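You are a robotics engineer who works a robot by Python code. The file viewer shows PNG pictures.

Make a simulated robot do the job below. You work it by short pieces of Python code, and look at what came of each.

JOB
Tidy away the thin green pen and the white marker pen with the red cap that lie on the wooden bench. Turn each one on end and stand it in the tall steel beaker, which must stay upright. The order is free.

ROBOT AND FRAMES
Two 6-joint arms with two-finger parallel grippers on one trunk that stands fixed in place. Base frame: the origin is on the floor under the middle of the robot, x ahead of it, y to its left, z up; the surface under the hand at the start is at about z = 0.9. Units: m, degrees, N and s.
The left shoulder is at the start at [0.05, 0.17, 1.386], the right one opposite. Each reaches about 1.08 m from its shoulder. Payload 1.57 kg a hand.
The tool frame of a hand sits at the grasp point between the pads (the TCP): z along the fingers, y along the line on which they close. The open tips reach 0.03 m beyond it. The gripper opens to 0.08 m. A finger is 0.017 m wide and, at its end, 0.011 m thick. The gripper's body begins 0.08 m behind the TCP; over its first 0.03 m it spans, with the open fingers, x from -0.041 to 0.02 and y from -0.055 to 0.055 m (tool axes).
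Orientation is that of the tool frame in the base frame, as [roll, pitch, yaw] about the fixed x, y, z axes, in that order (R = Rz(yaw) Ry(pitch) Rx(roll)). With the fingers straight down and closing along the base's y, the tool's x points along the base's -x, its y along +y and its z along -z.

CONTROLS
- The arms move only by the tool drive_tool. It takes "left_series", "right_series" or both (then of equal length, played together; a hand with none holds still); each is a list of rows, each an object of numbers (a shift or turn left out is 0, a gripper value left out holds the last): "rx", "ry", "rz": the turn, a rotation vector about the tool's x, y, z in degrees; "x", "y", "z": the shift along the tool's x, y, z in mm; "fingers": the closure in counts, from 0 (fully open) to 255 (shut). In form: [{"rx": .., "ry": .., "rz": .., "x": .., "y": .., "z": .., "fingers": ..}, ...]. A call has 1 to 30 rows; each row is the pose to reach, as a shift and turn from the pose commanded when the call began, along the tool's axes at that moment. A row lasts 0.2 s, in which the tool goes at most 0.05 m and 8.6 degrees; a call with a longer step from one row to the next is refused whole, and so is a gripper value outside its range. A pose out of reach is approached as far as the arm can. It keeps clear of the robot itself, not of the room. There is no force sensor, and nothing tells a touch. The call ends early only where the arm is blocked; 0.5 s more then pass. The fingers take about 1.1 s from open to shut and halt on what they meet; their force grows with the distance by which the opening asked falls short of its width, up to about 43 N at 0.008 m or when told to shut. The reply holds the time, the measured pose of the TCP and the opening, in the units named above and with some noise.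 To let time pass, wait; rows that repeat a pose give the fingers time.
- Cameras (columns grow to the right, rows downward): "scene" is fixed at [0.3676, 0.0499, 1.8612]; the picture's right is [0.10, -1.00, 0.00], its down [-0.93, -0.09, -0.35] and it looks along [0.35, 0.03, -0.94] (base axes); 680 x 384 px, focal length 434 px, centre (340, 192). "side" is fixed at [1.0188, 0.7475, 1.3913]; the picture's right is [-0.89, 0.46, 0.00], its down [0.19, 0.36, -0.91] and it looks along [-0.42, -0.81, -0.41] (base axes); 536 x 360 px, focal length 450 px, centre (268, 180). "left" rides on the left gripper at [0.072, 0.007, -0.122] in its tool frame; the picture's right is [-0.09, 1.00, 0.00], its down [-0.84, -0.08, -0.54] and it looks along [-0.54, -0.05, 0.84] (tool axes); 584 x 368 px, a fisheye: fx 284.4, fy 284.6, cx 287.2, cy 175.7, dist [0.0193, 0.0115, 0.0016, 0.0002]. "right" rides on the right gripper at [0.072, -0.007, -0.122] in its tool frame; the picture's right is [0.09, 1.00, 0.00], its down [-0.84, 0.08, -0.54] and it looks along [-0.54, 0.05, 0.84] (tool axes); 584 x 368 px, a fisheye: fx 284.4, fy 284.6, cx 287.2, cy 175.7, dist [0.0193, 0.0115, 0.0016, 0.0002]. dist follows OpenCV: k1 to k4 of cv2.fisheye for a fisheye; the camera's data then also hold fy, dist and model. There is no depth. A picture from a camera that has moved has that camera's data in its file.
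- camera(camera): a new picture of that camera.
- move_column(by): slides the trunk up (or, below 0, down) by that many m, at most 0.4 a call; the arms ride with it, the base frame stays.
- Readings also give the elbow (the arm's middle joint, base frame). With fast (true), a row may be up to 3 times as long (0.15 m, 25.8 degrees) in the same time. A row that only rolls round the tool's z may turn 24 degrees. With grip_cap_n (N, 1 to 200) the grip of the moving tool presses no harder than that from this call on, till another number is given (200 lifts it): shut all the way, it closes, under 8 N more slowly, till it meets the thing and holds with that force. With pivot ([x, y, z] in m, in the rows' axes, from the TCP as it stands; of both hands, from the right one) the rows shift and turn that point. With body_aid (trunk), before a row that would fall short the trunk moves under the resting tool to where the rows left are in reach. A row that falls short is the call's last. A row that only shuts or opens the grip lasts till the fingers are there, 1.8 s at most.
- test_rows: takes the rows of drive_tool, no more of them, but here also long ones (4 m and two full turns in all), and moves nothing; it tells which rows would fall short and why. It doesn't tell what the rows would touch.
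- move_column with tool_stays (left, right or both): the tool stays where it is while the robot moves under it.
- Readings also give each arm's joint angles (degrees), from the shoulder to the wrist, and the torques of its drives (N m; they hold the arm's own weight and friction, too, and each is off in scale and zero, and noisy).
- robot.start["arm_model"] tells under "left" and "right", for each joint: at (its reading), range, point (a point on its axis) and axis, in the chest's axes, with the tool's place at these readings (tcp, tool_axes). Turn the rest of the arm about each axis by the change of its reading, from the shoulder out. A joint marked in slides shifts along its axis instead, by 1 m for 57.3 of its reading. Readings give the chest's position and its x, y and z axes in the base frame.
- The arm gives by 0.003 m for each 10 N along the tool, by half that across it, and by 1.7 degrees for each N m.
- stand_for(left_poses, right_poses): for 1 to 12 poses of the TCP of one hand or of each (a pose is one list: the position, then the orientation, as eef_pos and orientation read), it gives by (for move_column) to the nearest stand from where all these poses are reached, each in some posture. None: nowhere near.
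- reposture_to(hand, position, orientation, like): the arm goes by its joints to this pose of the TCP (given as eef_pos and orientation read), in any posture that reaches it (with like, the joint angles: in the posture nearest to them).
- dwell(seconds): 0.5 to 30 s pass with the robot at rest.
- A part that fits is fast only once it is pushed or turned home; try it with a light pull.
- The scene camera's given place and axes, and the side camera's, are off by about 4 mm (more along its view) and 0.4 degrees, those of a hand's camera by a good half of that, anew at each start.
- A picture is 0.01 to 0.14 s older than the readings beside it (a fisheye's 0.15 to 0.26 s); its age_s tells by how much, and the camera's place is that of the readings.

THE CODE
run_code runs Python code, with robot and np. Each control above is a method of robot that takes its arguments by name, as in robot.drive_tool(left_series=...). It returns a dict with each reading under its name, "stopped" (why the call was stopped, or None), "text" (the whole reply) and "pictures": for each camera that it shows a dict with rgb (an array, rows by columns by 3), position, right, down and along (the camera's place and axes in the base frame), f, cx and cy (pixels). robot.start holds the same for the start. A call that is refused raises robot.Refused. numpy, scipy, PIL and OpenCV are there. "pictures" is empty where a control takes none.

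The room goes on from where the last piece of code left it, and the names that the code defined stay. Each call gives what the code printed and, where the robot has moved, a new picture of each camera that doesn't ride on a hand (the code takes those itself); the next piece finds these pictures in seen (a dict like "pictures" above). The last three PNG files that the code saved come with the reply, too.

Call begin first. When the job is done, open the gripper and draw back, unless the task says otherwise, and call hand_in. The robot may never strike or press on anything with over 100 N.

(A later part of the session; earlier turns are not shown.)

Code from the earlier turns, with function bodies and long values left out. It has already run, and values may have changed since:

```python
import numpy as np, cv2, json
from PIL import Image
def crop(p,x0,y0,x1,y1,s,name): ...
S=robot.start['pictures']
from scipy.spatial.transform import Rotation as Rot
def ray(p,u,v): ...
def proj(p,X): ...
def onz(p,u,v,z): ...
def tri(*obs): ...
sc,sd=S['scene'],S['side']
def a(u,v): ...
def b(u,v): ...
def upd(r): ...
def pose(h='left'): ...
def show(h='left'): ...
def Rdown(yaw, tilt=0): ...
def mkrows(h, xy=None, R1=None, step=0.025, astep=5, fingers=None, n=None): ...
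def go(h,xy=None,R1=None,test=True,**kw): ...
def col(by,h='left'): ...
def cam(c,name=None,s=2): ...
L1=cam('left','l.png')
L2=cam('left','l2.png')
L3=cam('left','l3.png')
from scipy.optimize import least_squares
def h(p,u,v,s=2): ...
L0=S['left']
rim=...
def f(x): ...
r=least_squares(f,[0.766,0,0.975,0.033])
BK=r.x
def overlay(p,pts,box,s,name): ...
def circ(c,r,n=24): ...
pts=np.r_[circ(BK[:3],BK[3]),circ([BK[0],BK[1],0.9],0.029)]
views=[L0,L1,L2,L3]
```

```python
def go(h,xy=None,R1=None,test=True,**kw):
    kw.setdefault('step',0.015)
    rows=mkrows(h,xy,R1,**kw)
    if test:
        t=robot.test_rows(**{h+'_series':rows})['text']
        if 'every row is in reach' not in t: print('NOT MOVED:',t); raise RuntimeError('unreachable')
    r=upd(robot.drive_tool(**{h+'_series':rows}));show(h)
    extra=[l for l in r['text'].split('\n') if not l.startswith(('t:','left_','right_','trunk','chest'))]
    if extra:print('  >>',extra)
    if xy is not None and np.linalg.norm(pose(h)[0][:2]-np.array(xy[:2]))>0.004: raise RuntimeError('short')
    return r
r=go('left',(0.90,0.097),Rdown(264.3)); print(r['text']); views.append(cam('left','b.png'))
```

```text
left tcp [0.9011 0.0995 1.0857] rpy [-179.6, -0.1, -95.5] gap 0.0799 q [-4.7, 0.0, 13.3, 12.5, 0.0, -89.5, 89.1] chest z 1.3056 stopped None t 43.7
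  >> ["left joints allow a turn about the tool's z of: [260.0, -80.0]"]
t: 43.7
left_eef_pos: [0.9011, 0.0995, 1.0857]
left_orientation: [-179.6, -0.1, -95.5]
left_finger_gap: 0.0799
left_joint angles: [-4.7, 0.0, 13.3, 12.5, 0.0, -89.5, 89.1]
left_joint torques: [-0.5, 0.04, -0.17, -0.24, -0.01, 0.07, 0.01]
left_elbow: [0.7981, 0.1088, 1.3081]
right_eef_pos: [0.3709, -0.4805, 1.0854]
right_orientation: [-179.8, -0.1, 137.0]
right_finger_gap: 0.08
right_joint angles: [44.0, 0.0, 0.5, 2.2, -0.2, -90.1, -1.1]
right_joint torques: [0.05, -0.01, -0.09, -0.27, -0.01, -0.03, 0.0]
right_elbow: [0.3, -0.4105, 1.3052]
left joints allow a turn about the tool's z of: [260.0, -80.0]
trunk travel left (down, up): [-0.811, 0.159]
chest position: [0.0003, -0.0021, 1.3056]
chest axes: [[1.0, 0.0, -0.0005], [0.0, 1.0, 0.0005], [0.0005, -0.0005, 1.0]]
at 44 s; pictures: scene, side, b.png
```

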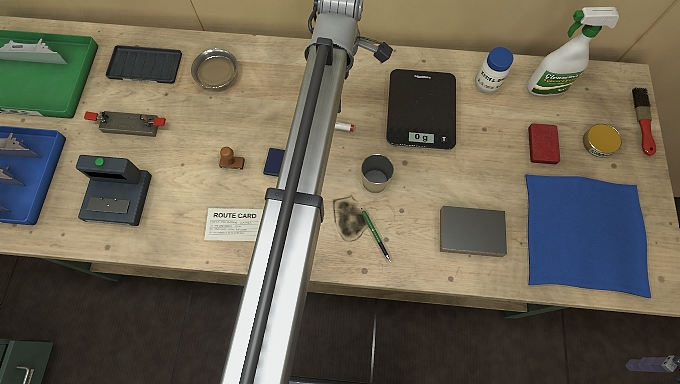

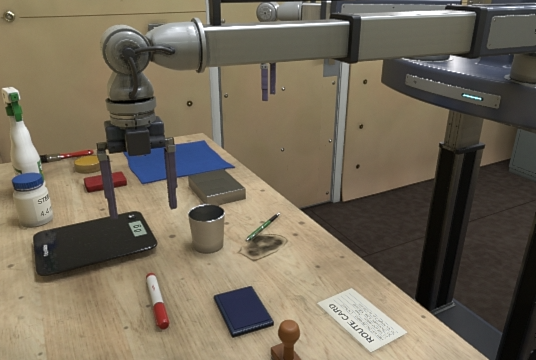

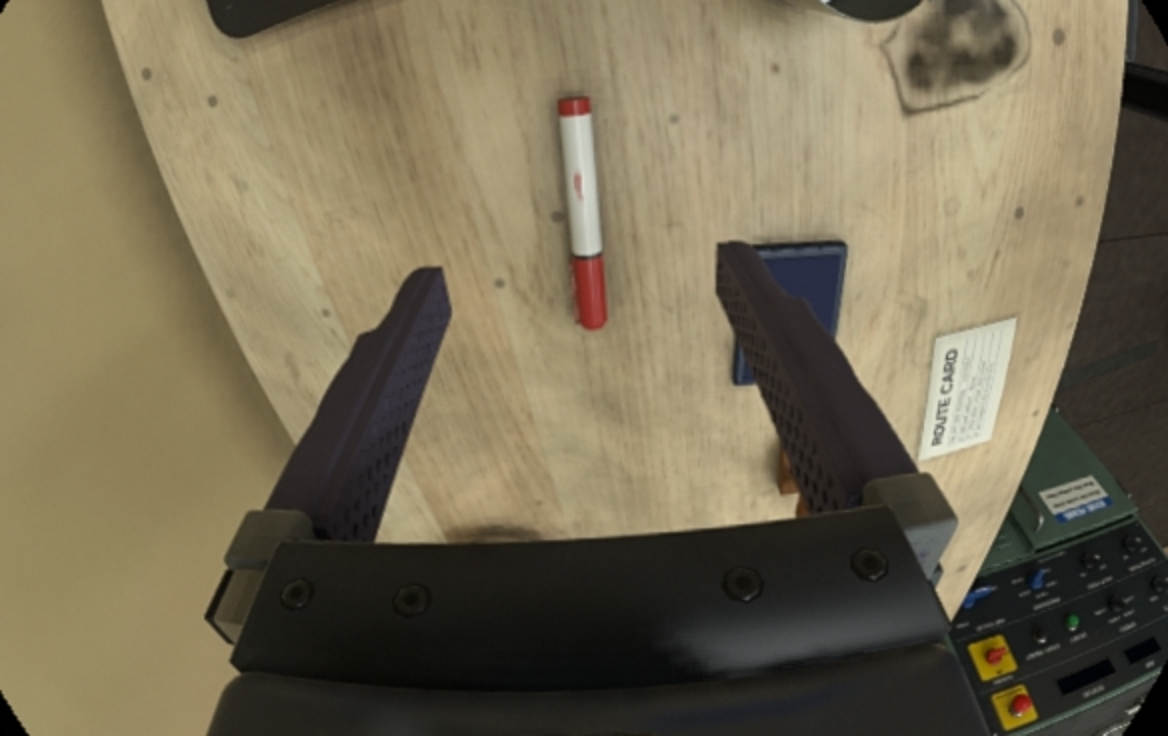

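```python
col(-0.08); views.append(cam('left','b.png'))
# find knots near their predicted places in every view
knots=[[0.8202,-0.0655],[0.6972,-0.0629],[0.5485,0.0148],[0.5872,0.0511]]
for u,v in [(775,68),(674,119),(499,283),(212,101),(146,73),(1019,213),(1080,201),(326,313)]:
    knots.append(list(onz(*h(views[10],u,v),0.896)[:2]))
knots.append(list(onz(*h(L3,494,203),0.896)[:2]));knots.append(list(onz(*h(L3,238,121),0.896)[:2]));knots.append(list(onz(*h(L2,466,226),0.896)[:2]))
knots=np.array(knots)
def patch(p,c,z=0.896,half=0.016,res=0.0005):
    g=np.arange(-half,half+1e-9,res);X,Y=np.meshgrid(g+c[0],g+c[1],indexing='ij')
    uv=proj(p,np.stack([X.ravel(),Y.ravel(),np.full(X.size,z)],1)).astype(np.float32).reshape(X.shape+(2,))
    ok=uv.min()>1 and uv[...,0].max()<p['rgb'].shape[1]-2 and uv[...,1].max()<p['rgb'].shape[0]-2
    return cv2.remap(np.ascontiguousarray(p['rgb']),uv[...,0],uv[...,1],cv2.INTER_CUBIC),ok,g
obs=[];rowsim=[]
for vi,p in enumerate(views):
    row=[]
    for ki,c in enumerate(knots):
        im,ok,g=patch(p,c);im=im.copy()
        G=im.astype(float).mean(2)
        if ok and G.min()>55 and np.median(G)>110:
            D=cv2.GaussianBlur(G,(0,0),14)-cv2.GaussianBlur(G,(0,0),3)
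            D[:16]=0;D[-16:]=0;D[:,:16]=0;D[:,-16:]=0
            i,j=np.unravel_index(D.argmax(),D.shape)
            if D.max()>9 and 17<i<47 and 17<j<47:
                W=np.clip(D-D.max()*.5,0,None);I,J=np.indices(W.shape);W[np.hypot(I-i,J-j)>12]=0
                i=(W*I).sum()/W.sum();j=(W*J).sum()/W.sum()
                X=[c[0]+g[0]+i*.0005,c[1]+g[0]+j*.0005,0.896]
                obs.append((vi,ki,proj(p,X)[0]));cv2.circle(im,(int(round(j)),int(round(i))),1,(255,0,255),-1)
        row.append(im)
    rowsim.append(np.hstack(row))
Image.fromarray(np.vstack(rowsim)).save('a.png');print(len(obs))
def fix(p,x):
    M=np.stack([p['right'],p['down'],p['along']],1);q=dict(p)
    q['position']=p['position']+M@x[:3];M2=M@Rot.from_rotvec(x[3:6]).as_matrix()
    q['right'],q['down'],q['along']=M2.T;return q
nk=len(knots);nv=len(views)
def res(x):
    K=x[7:7+2*nk].reshape(-1,2);V=x[7+2*nk:].reshape(-1,6)
    ps=[fix(fix(p,x[:6]),V[i]) for i,p in enumerate(views)]
    r=[(proj(ps[v],[*K[k],x[6]])[0]-uv)/0.35 for v,k,uv in obs]
    return np.r_[np.ravel(r),x[:3]/0.0025,x[3:6]/np.radians(.25),(V[:,:3]/0.0006).ravel(),(V[:,3:]/np.radians(.1)).ravel(),(K-knots).ravel()/0.05]
x0=np.r_[np.zeros(6),0.896,knots.ravel(),np.zeros(6*nv)]
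r=least_squares(res,x0,loss='soft_l1',x_scale=0.001)
C=np.linalg.inv(r.jac.T@r.jac)
print('mount',r.x[:3],np.degrees(r.x[3:6]),'bench',r.x[6],'sd',np.sqrt(np.diag(C))[:7]);print('rms',np.sqrt(np.mean(r.fun[:2*len(obs)]**2))*.35)
MX=r.x[:6].copy();ZB=r.x[6];KN=r.x[7:7+2*nk].reshape(-1,2);print(KN)
```

```text
left tcp [0.9006 0.0991 1.0024] rpy [-179.6, -0.1, -95.5] gap 0.0799 q [-4.7, 0.0, 13.3, 12.5, 0.0, -89.5, 89.1] chest z 1.2241 stopped None t 45.0
72
mount [0.0001 0.0007 0.0005] [-0.0048 -0.1832  0.2476] bench 0.8959228699151688 sd [0.0006 0.0016 0.0022 0.0018 0.0016 0.0022 0.0028]
rms 0.2728393834310357
[[ 0.82   -0.0648]
 [ 0.6965 -0.0621]
 [ 0.5486  0.0136]
 [ 0.5871  0.0515]
 [ 0.7882  0.0661]
 [ 0.8471  0.087 ]
 [ 0.9643  0.1661]
 [ 1.1062  0.0083]
 [ 1.1479 -0.026 ]
 [ 0.6103  0.1706]
 [ 0.5501  0.1666]
 [ 1.085   0.1619]
 [ 0.6222 -0.029 ]
 [ 0.5476 -0.176 ]
 [ 0.7558 -0.0661]]
at 45 s; pictures: scene, side, b.png, a.png
```

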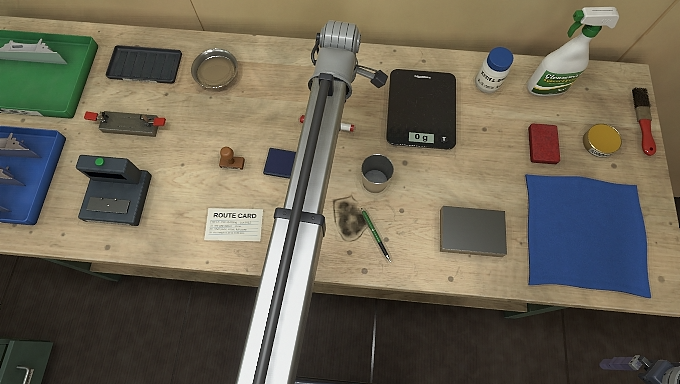

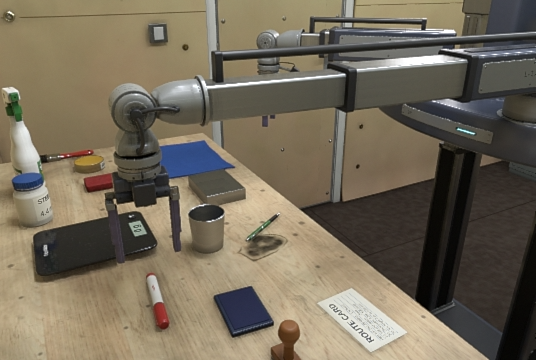

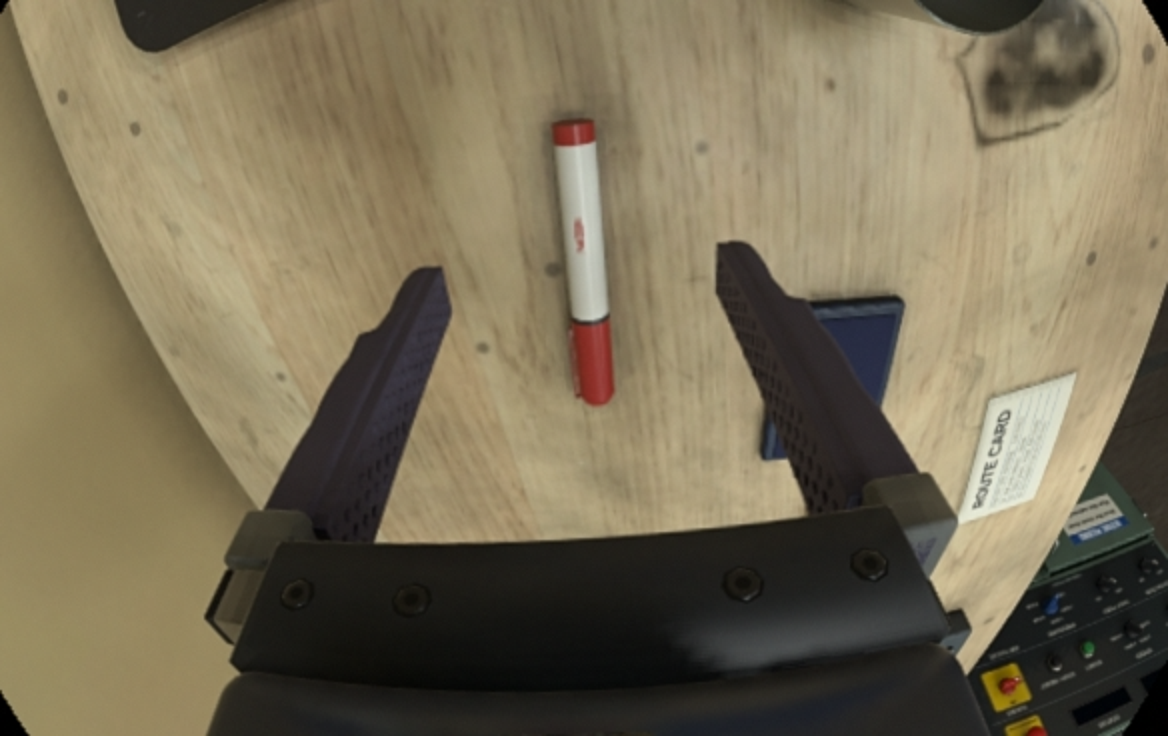

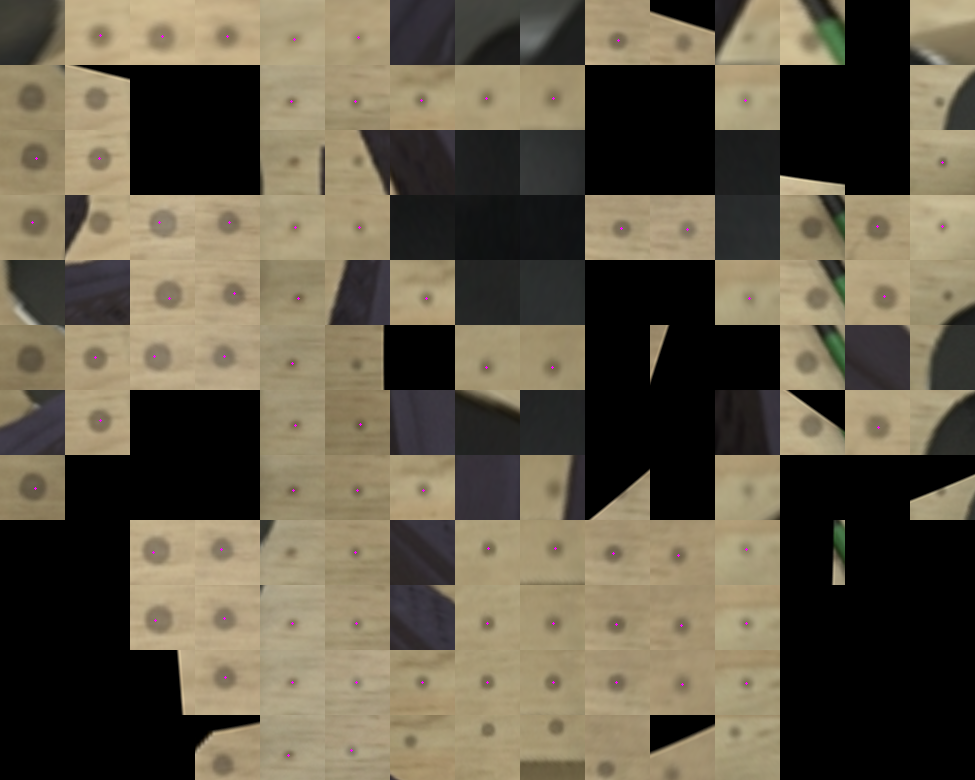

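```python
def look(name=None,s=2,c='left'):
    upd(robot.dwell(seconds=0.6));p=cam(c,name,s);return fix(p,MX) if c=='left' else p
def T(x,y,z,h='left'):
    p,R=pose(h);return p+R.apply([x,y,z])
p=look('b.png');show();P=p
print('pos',p['position'],views[-1]['position'])
tips=np.array([T(x,y,0.03) for x in(-.0085,.0085) for y in(-.051,-.04,.04,.051)])
kn=np.c_[KN,np.full(len(KN),ZB)]
overlay(p,np.r_[tips,kn],(170,30,430,220),5,'a.png')
```

```text
left tcp [0.8999 0.0995 1.005 ] rpy [-179.6, -0.1, -95.5] gap 0.0799 q [-4.7, 0.0, 13.3, 12.5, 0.0, -89.5, 89.1] chest z 1.2243 stopped None t 45.6
pos [0.8855 0.0292 1.1256] [0.8866 0.0276 1.1238]
at 46 s; pictures: scene, side, b.png, a.png
```

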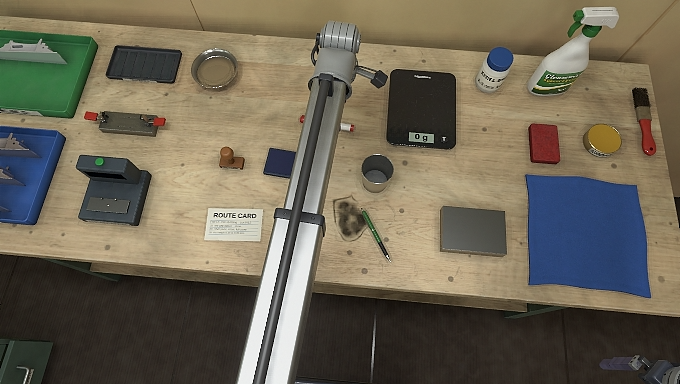

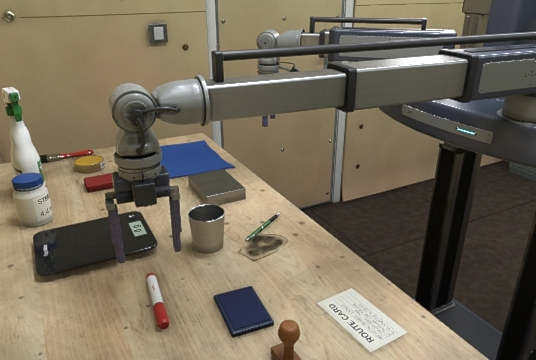

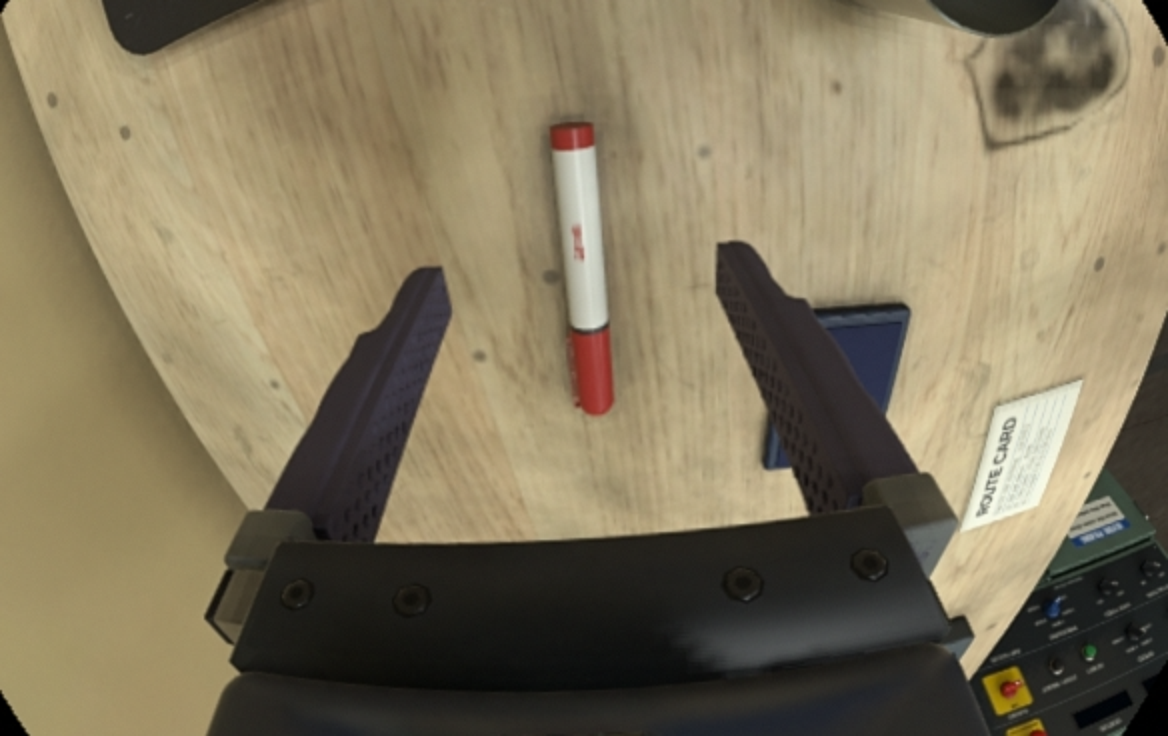

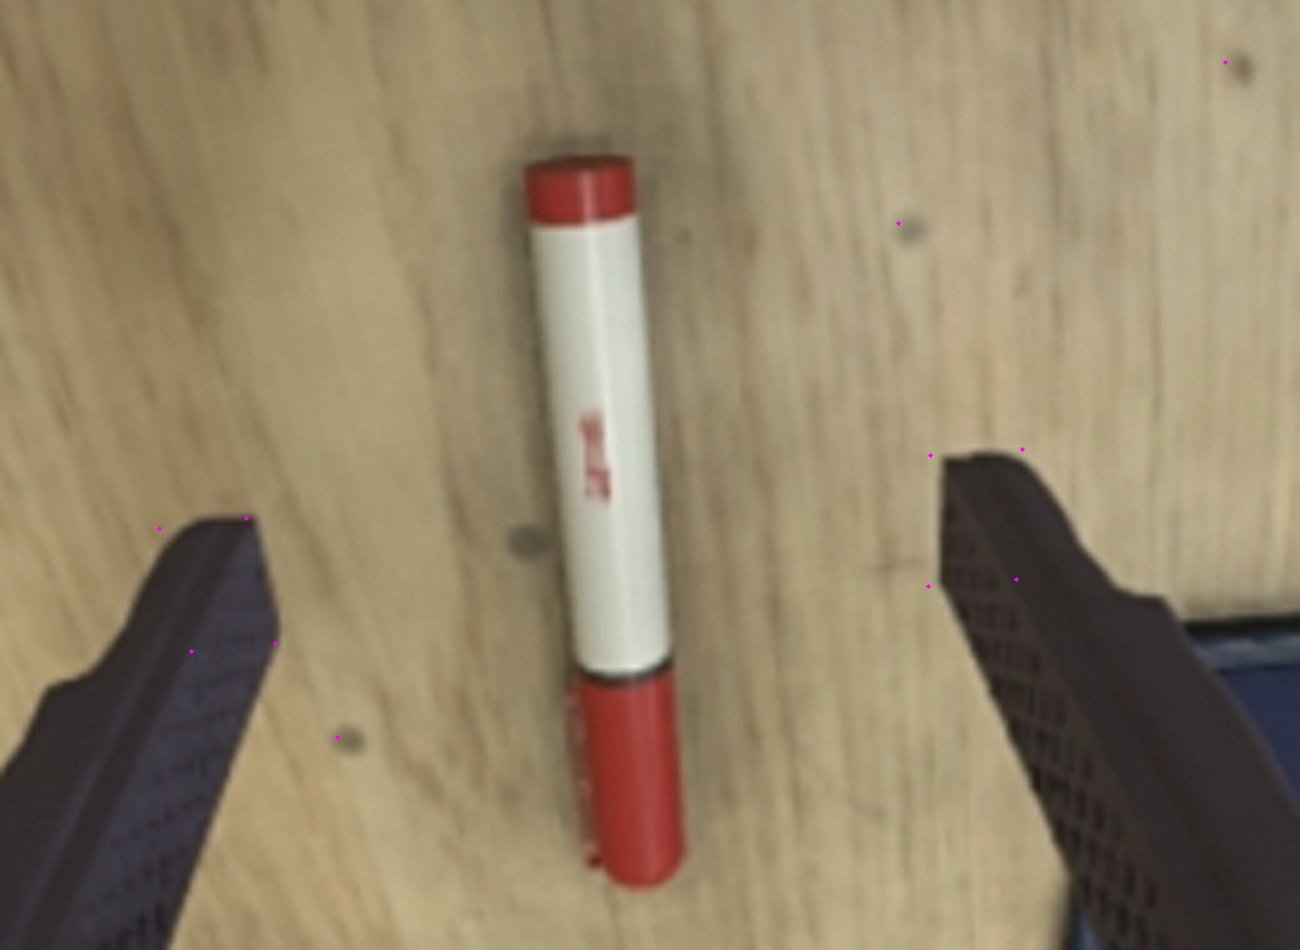

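```python
def c5(p,u,v,x0=170,y0=30,s=5): return (p,x0+(u+.5)/s-.5,y0+(v+.5)/s-.5)
def intool(X,h='left'):
    p,R=pose(h);return R.inv().apply(np.array(X)-p)
zz=ZB+0.009
A=onz(*c5(P,580,166),zz);B=onz(*c5(P,643,880),zz);Bd=onz(*c5(P,626,664),zz)
print(A,B,Bd,'len',np.linalg.norm(B-A),'heading',np.degrees(np.arctan2(*(B-A)[1::-1])))
print('dia',np.linalg.norm(onz(*c5(P,548,400),zz)-onz(*c5(P,651,395),zz)),np.linalg.norm(onz(*c5(P,590,780),zz)-onz(*c5(P,680,775),zz)))
print(intool(A),intool(B))
def grip(c,cap=None,h='left'):
    kw={h+'_series':[{'fingers':c}]}
    if cap: kw['grip_cap_n']=cap
    r=upd(robot.drive_tool(**kw));show(h);return r
grip(110)
col(-0.05)
P=look('b.png');show()
```

```text
[0.896  0.0673 0.9049] [0.9109 0.205  0.9049] [0.9053 0.1557 0.9049] len 0.13852055477073408 heading 83.83588530736777
dia 0.016803439166364294 0.017017988100861022
[0.0323 0.0015 0.1001] [-0.1063 -0.0001  0.0999]
left tcp [0.901  0.0983 1.0046] rpy [-179.6, -0.1, -95.5] gap 0.046 q [-4.8, 0.0, 13.3, 12.5, 0.0, -89.6, 89.1] chest z 1.2243 stopped None t 46.6
left tcp [0.9001 0.0996 0.9535] rpy [-179.6, -0.1, -95.5] gap 0.046 q [-4.7, 0.0, 13.3, 12.5, 0.0, -89.6, 89.1] chest z 1.1741 stopped None t 47.6
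left tcp [0.8996 0.0985 0.9545] rpy [-179.6, -0.1, -95.5] gap 0.046 q [-4.8, 0.0, 13.3, 12.5, 0.0, -89.6, 89.1] chest z 1.1749 stopped None t 48.2
at 48 s; pictures: scene, side, b.png
```

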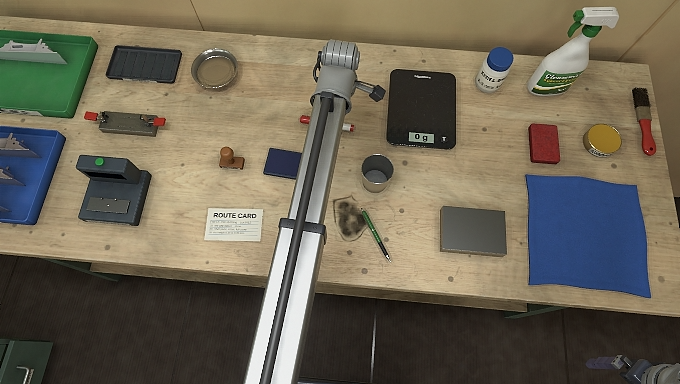

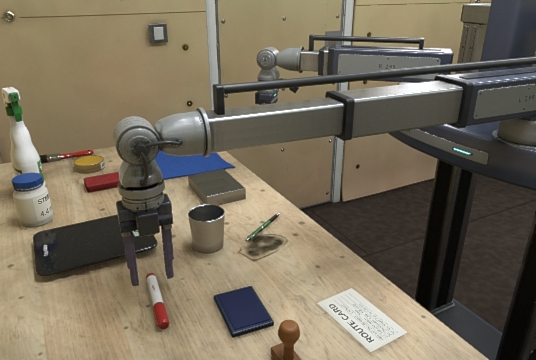

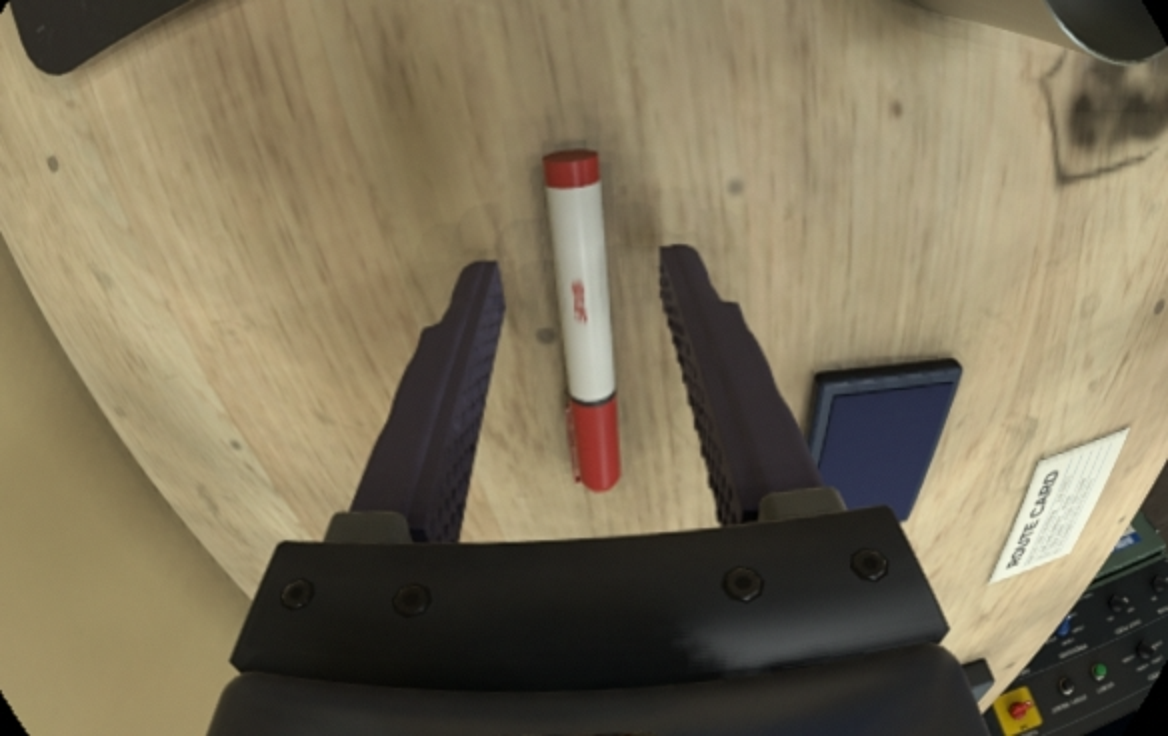

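```python
ob=[(5,736,187),(4,896,108),(7,52,163),(11,235,444),(9,1159,306)]
def fk(x):
    q=dict(P);q['position']=P['position']+x
    return np.ravel([proj(q,[*KN[k],ZB])[0]-np.array(h(P,u,v)[1:]) for k,u,v in ob])
r=least_squares(fk,np.zeros(3));print('camera offset by knots',r.x,r.fun)
col(-0.0245)
P=look('b.png');show()
crop(cam('side'),110,230,210,340,8,'a.png')
```

```text
camera offset by knots [ 0.0021 -0.0002 -0.0003] [ 0.279  -0.6278 -0.3018  0.0036  0.0161  0.3475  0.1094  0.6587 -0.1123 -0.1284]
left tcp [0.9003 0.0988 0.931 ] rpy [-179.6, -0.1, -95.5] gap 0.046 q [-4.8, 0.0, 13.3, 12.5, 0.0, -89.6, 89.1] chest z 1.1507 stopped None t 49.2
left tcp [0.9003 0.0987 0.9311] rpy [-179.6, -0.1, -95.5] gap 0.046 q [-4.8, 0.0, 13.3, 12.5, 0.0, -89.6, 89.1] chest z 1.1508 stopped None t 49.8
at 50 s; pictures: scene, side, b.png, a.png
```

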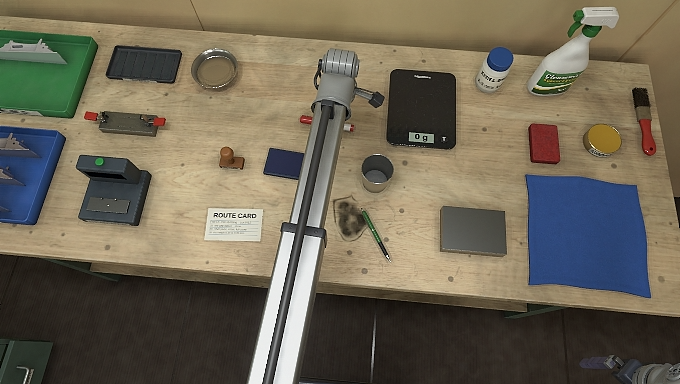

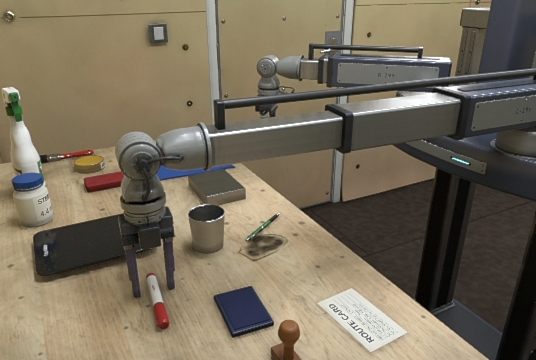

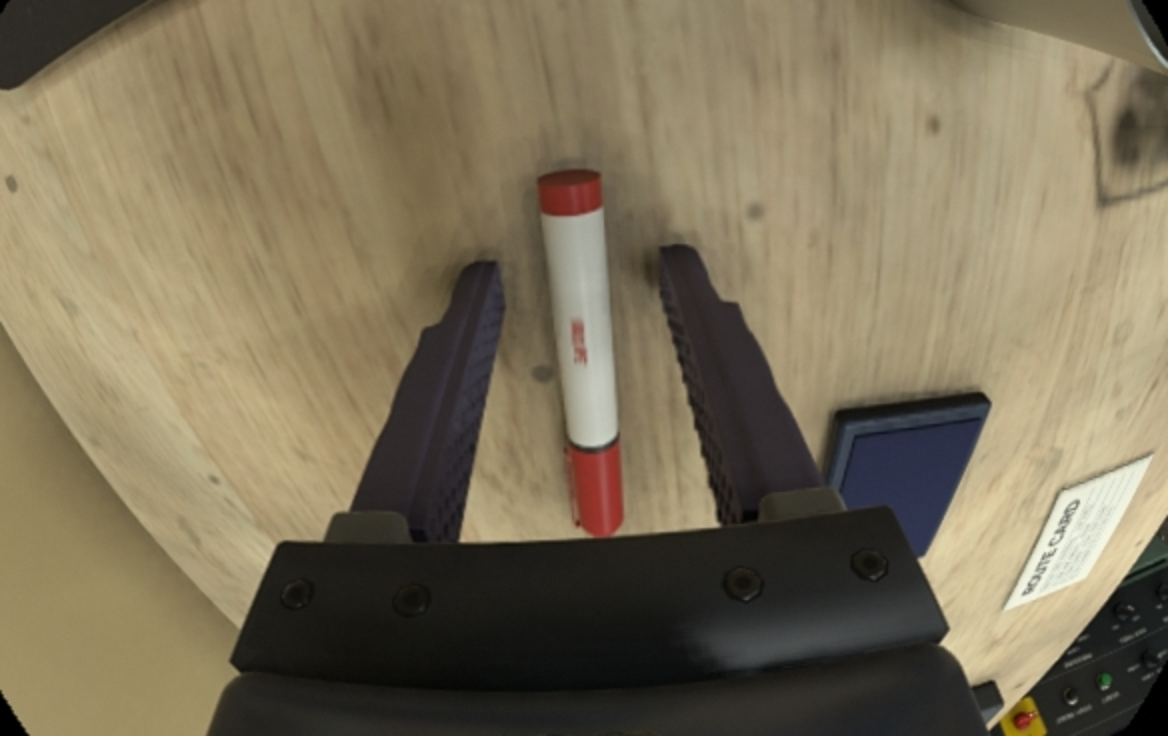

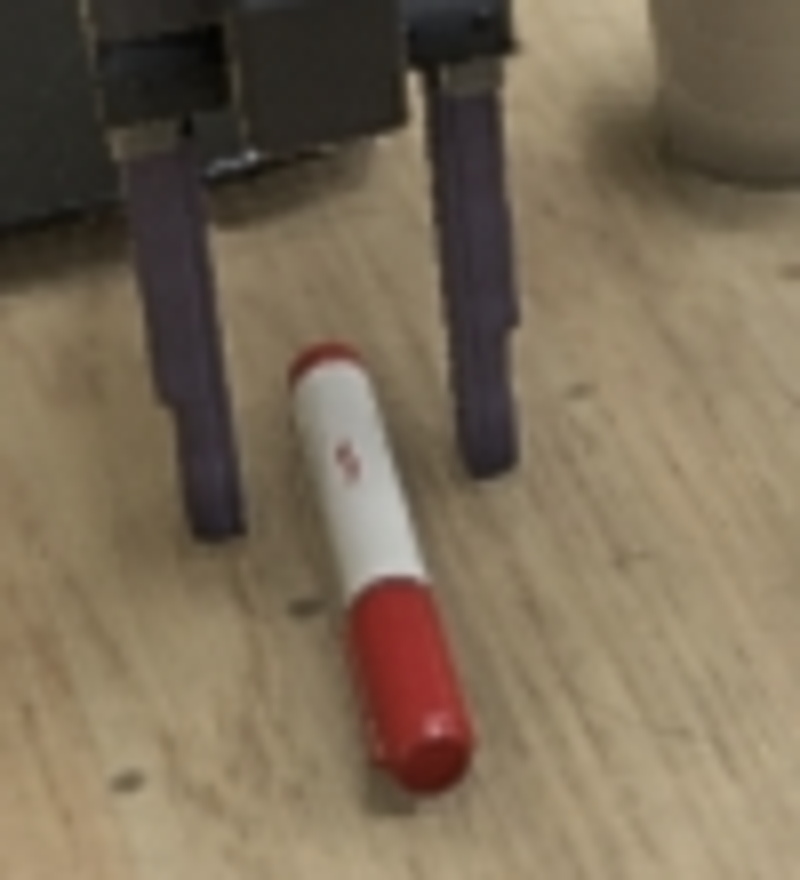

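```python
col(-0.0025)
upd(robot.dwell(seconds=0.5));show()
grip(255,20)
P=look('b.png');show()
```

```text
left tcp [0.9016 0.0989 0.9297] rpy [180.0, 0.0, -95.5] gap 0.0455 q [-4.7, 0.0, 13.4, 12.6, 0.0, -90.0, 89.1] chest z 1.149 stopped None t 50.6
left tcp [0.9016 0.0989 0.9297] rpy [180.0, 0.0, -95.5] gap 0.0455 q [-4.7, 0.0, 13.4, 12.6, 0.0, -90.0, 89.1] chest z 1.1489 stopped None t 51.1
left tcp [0.8993 0.0989 0.9303] rpy [180.0, 0.0, -95.5] gap 0.016 q [-4.7, 0.0, 13.4, 12.6, 0.0, -90.1, 89.1] chest z 1.1491 stopped None t 53.3
left tcp [0.8993 0.0989 0.9303] rpy [180.0, 0.0, -95.5] gap 0.016 q [-4.7, 0.0, 13.4, 12.6, 0.0, -90.1, 89.1] chest z 1.1491 stopped None t 53.9
at 54 s; pictures: scene, side, b.png
```

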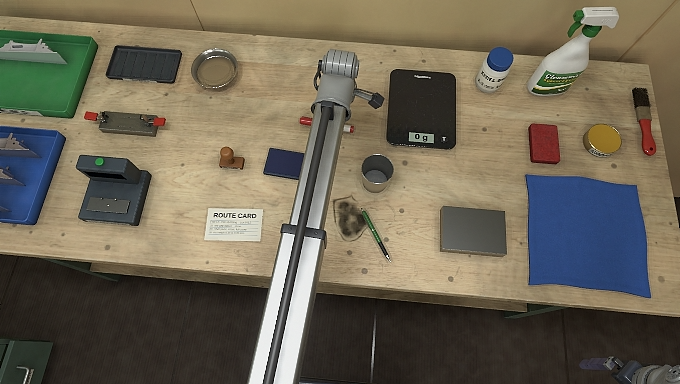

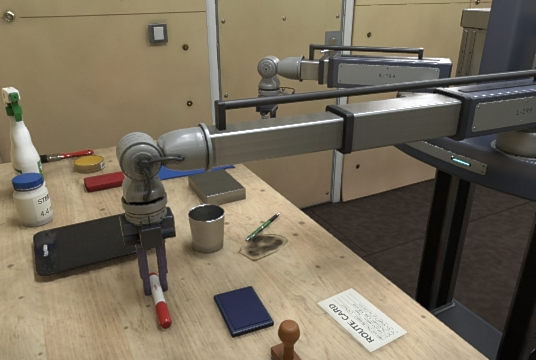

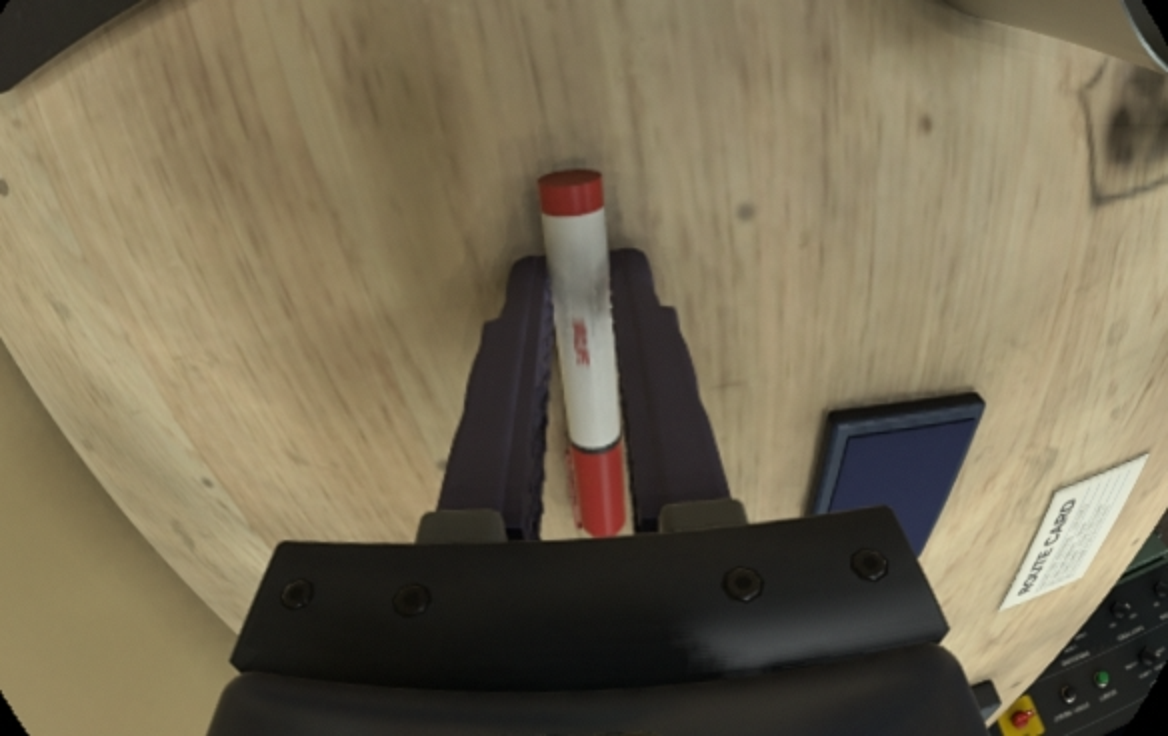

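```python
Pg=P
col(0.02)
P=look('a.png',1)
col(0.09)
P=look('b.png');show()
```

```text
left tcp [0.9002 0.0994 0.9483] rpy [-179.8, 0.2, -95.6] gap 0.0159 q [-4.8, 0.0, 13.4, 12.6, -0.1, -89.8, 89.2] chest z 1.169 stopped None t 54.9
left tcp [0.9013 0.099  1.038 ] rpy [-179.9, 0.2, -95.6] gap 0.0159 q [-4.8, 0.0, 13.4, 12.6, -0.1, -89.9, 89.2] chest z 1.2578 stopped None t 57.1
left tcp [0.9013 0.099  1.0381] rpy [-179.8, 0.2, -95.6] gap 0.0159 q [-4.8, 0.0, 13.4, 12.6, -0.1, -89.8, 89.2] chest z 1.2578 stopped None t 57.7
at 58 s; pictures: scene, side, a.png, b.png
```

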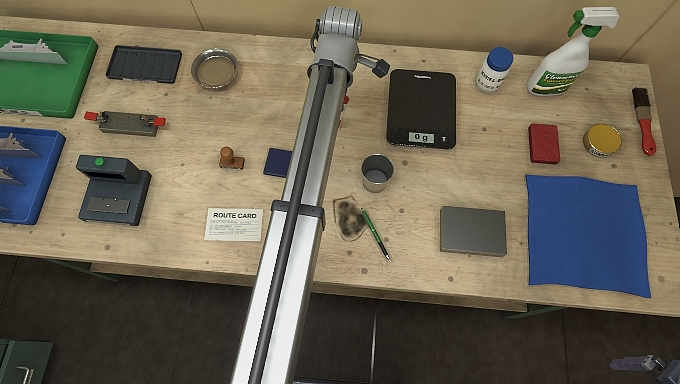

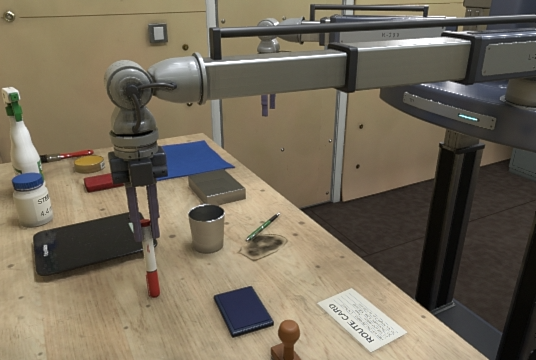

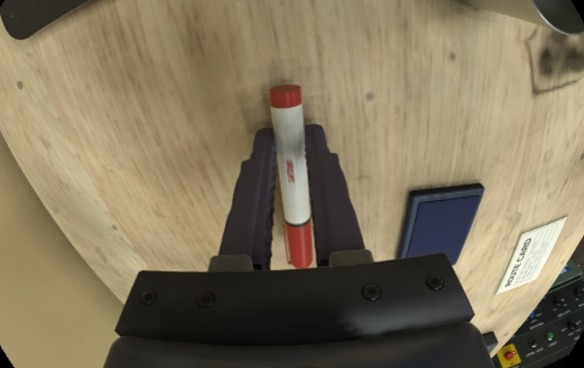

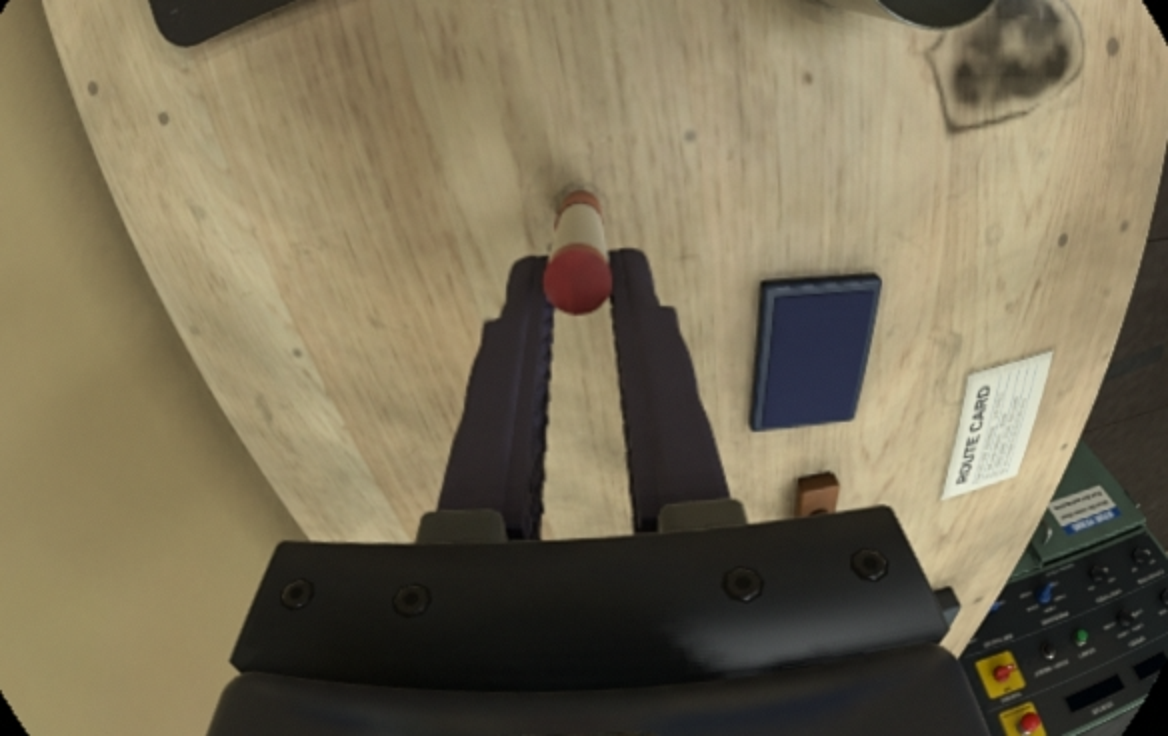

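```python
grip(255,40)
P=look();show()
Sd=cam('side');Sc=cam('scene')
crop(Sd,110,200,200,320,8,'a.png')
overlay(P,[T(0,0,0.03),T(0,0,0.026)],(240,70,340,190),8,'b.png')
```

```text
left tcp [0.9015 0.0989 1.0381] rpy [-179.9, 0.2, -95.6] gap 0.0156 q [-4.8, 0.0, 13.3, 12.6, -0.1, -89.8, 89.1] chest z 1.2585 stopped None t 58.4
left tcp [0.9015 0.0988 1.0381] rpy [-179.9, 0.2, -95.6] gap 0.0156 q [-4.8, 0.0, 13.3, 12.6, -0.1, -89.8, 89.1] chest z 1.2585 stopped None t 59.0
at 59 s; pictures: scene, side, a.png, b.png
```

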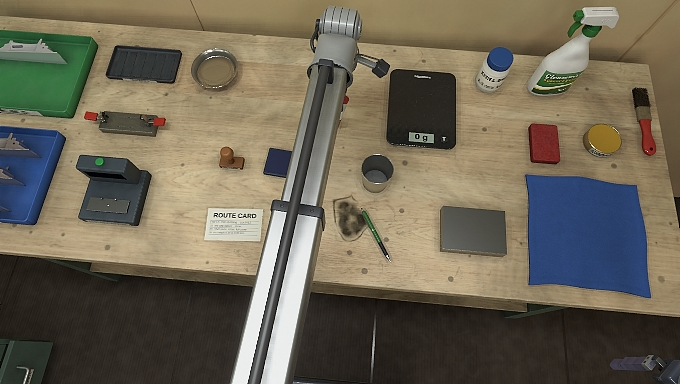

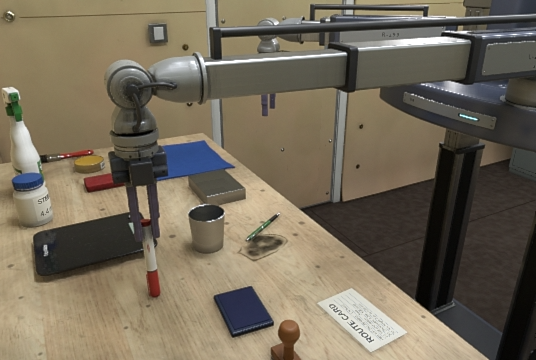

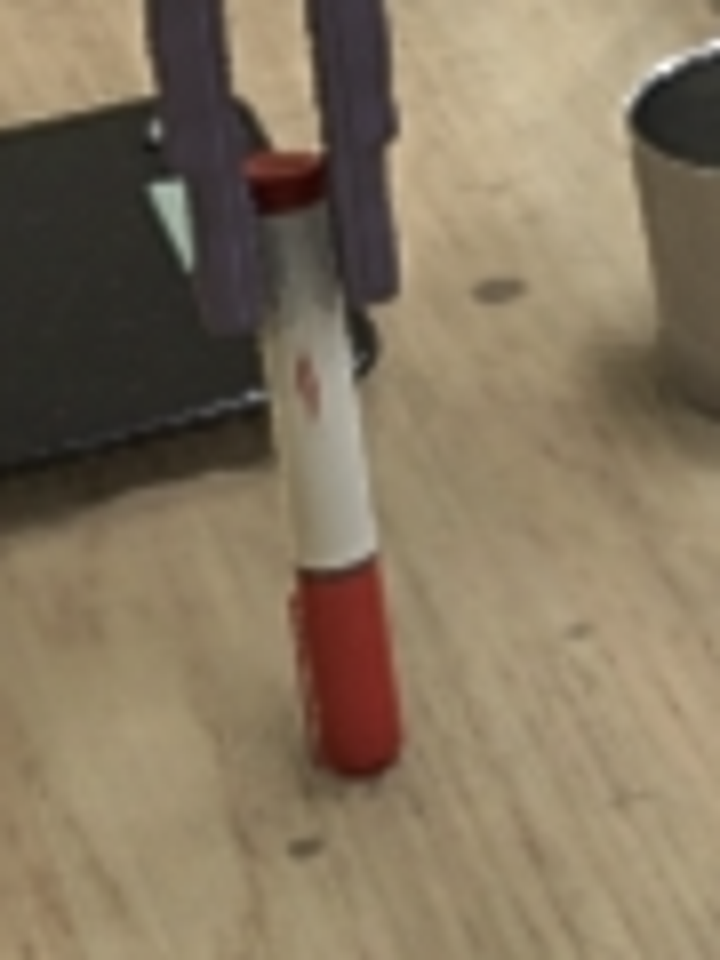

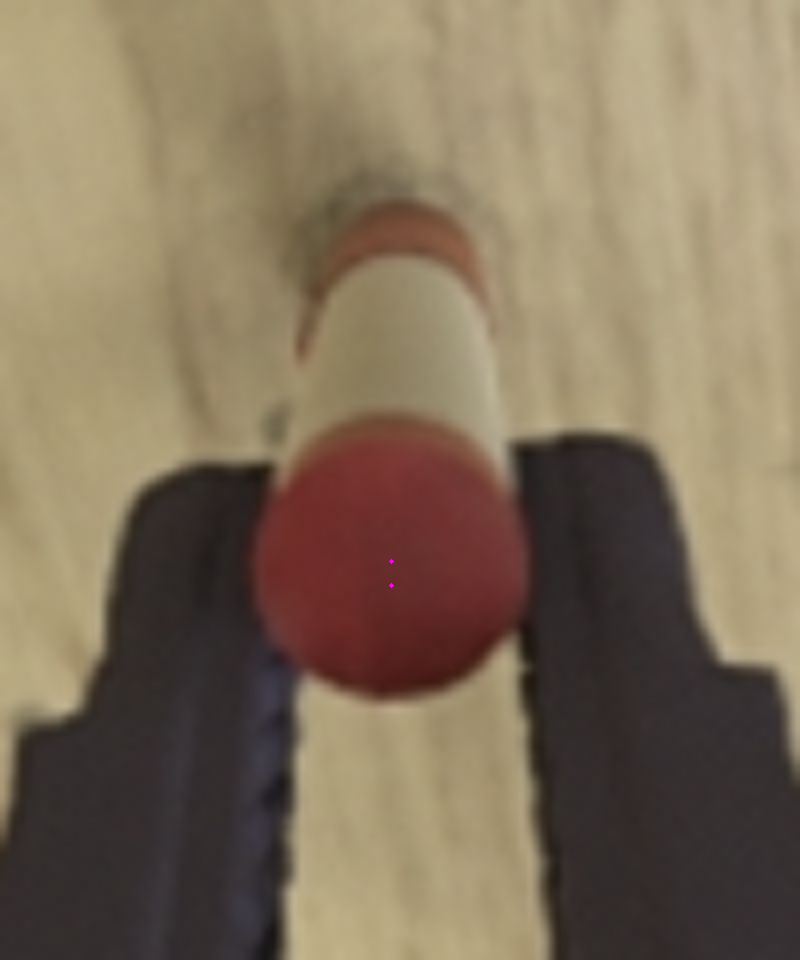

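```python
def calib(p,ob):
    def f(x):
        q=fix(p,x)
        return np.r_[np.ravel([(proj(q,[*KN[k],ZB])[0]-np.array(o[1:]))/0.4 for k,o in ob]),x[:3]/0.005,x[3:]/np.radians(.4)]
    r=least_squares(f,np.zeros(6),x_scale=0.001);print(r.x,np.round(r.fun[:-6]*.4,1));return r.x
SDX=calib(sd,[(0,b(313,338)),(1,b(640,260)),(2,b(1090,257)),(3,b(1051,327)),(4,b(533,502)),(5,b(374,594)),(6,b(36,885)),(9,b(1185,519)),(12,b(852,251))])
SCX=calib(sc,[(0,a(750,437)),(1,a(730,724)),(2,a(507,1086)),(3,a(417,974)),(4,a(420,482)),(5,a(379,346)),(6,a(218,85)),(9,a(108,889)),(10,a(99,1047)),(12,a(638,897)),(14,a(745,583))])
sdf=fix(sd,SDX);scf=fix(sc,SCX)
def cs(u,v,x0,y0,s,p=None): return (sdf if p is None else p,x0+u/s-.5,y0+v/s-.5)
top,e=tri(cs(286,168,110,200,8),c5(P,391,565,240,70,8));print(top,e,intool(top))
bot,e=tri(cs(360,752,110,200,8),c5(P,400,275,240,70,8));print(bot,e,intool(bot),np.linalg.norm(top-bot))
print('tips in side',(proj(sdf,[T(0,.0135,.03),T(0,-.0135,.03)])+.5-[110,200])*8)
rim2=[(fix(o[0],MX),o[1],o[2]) for o in rim]+[h(fix(views[8],MX),u,v) for u,v in [(555,75),(729,75),(641,161),(580,137),(703,137)]]+[cs(u,v,120,180,6) for u,v in [(410,204),(629,195),(525,250),(515,146)]]+[cs(u,v,280,90,6,scf) for u,v in [(490,472),(683,474),(586,386),(586,561)]]
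def f(x): return [np.linalg.norm(onz(*o,x[2])[:2]-x[:2])-x[3] for o in rim2]
r=least_squares(f,[0.766,0,0.975,0.033]);print(r.x,np.array(f(r.x)));BK=r.x
```

```text
[-0.0019  0.0018 -0.0066 -0.0031  0.0102  0.0058] [-0.1  0.  -0.1 -0.1 -0.4 -0.3  0.1  0.1 -0.1  0.3  0.  -0.3 -0.2  0.1 -0.2  0.   1.1  0.1]
[-0.0006 -0.0002  0.0024  0.0015  0.0015  0.0091] [-0.3 -0.3 -0.  -0.1  0.5 -0.1 -0.2  0.1 -0.1 -0.1  0.2 -0.   0.2  0.1  0.  -0.2  0.  -0.2 -0.5  0.8  0.1 -0.1]
[0.8992 0.0889 1.0301] [0.0004, 0.0004] [0.0101 0.0013 0.0079]
[0.9032 0.1127 0.9006] [0.0003, 0.0003] [-0.0135 -0.0001  0.1375] 0.13172678648388117
tips in side [[363.4292 273.452 ]
 [229.0439 299.6379]]
[0.7647 0.004  0.9711 0.0354] [-0.0002  0.0015 -0.0027  0.002  -0.0012  0.0008 -0.0007  0.0003  0.0004 -0.0006 -0.0006 -0.0005  0.0001 -0.0014 -0.0015  0.0008 -0.0001 -0.0005
  0.0007 -0.0003  0.0009  0.0008  0.0013 -0.0001  0.0009 -0.0002  0.0003]
at 59 s; pictures: none, as the robot has not moved
```

```python
P0=P
col(0.015)
P1=look();S1=cam('side')
upd(robot.dwell(seconds=2));P2=look();S2=cam('side');show()
def tile(ps,box,s,name):
    x0,y0,x1,y1=box
    Image.fromarray(np.hstack([cv2.resize(np.ascontiguousarray(p['rgb'][y0:y1,x0:x1]),None,fx=s,fy=s,interpolation=cv2.INTER_CUBIC) for p in ps])).save(name)
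tile([P0,P1,P2],(255,80,325,170),6,'a.png');tile([Sd,S1,S2],(120,195,180,310),7,'b.png')
```

```text
left tcp [0.9012 0.099  1.0548] rpy [-179.9, 0.2, -95.6] gap 0.0156 q [-4.8, 0.0, 13.4, 12.6, -0.1, -89.8, 89.1] chest z 1.2748 stopped None t 59.7
left tcp [0.9003 0.0981 1.0531] rpy [-179.9, 0.2, -95.6] gap 0.0156 q [-4.8, 0.0, 13.4, 12.6, -0.1, -89.8, 89.2] chest z 1.2731 stopped None t 62.9
at 63 s; pictures: scene, side, a.png, b.png
```

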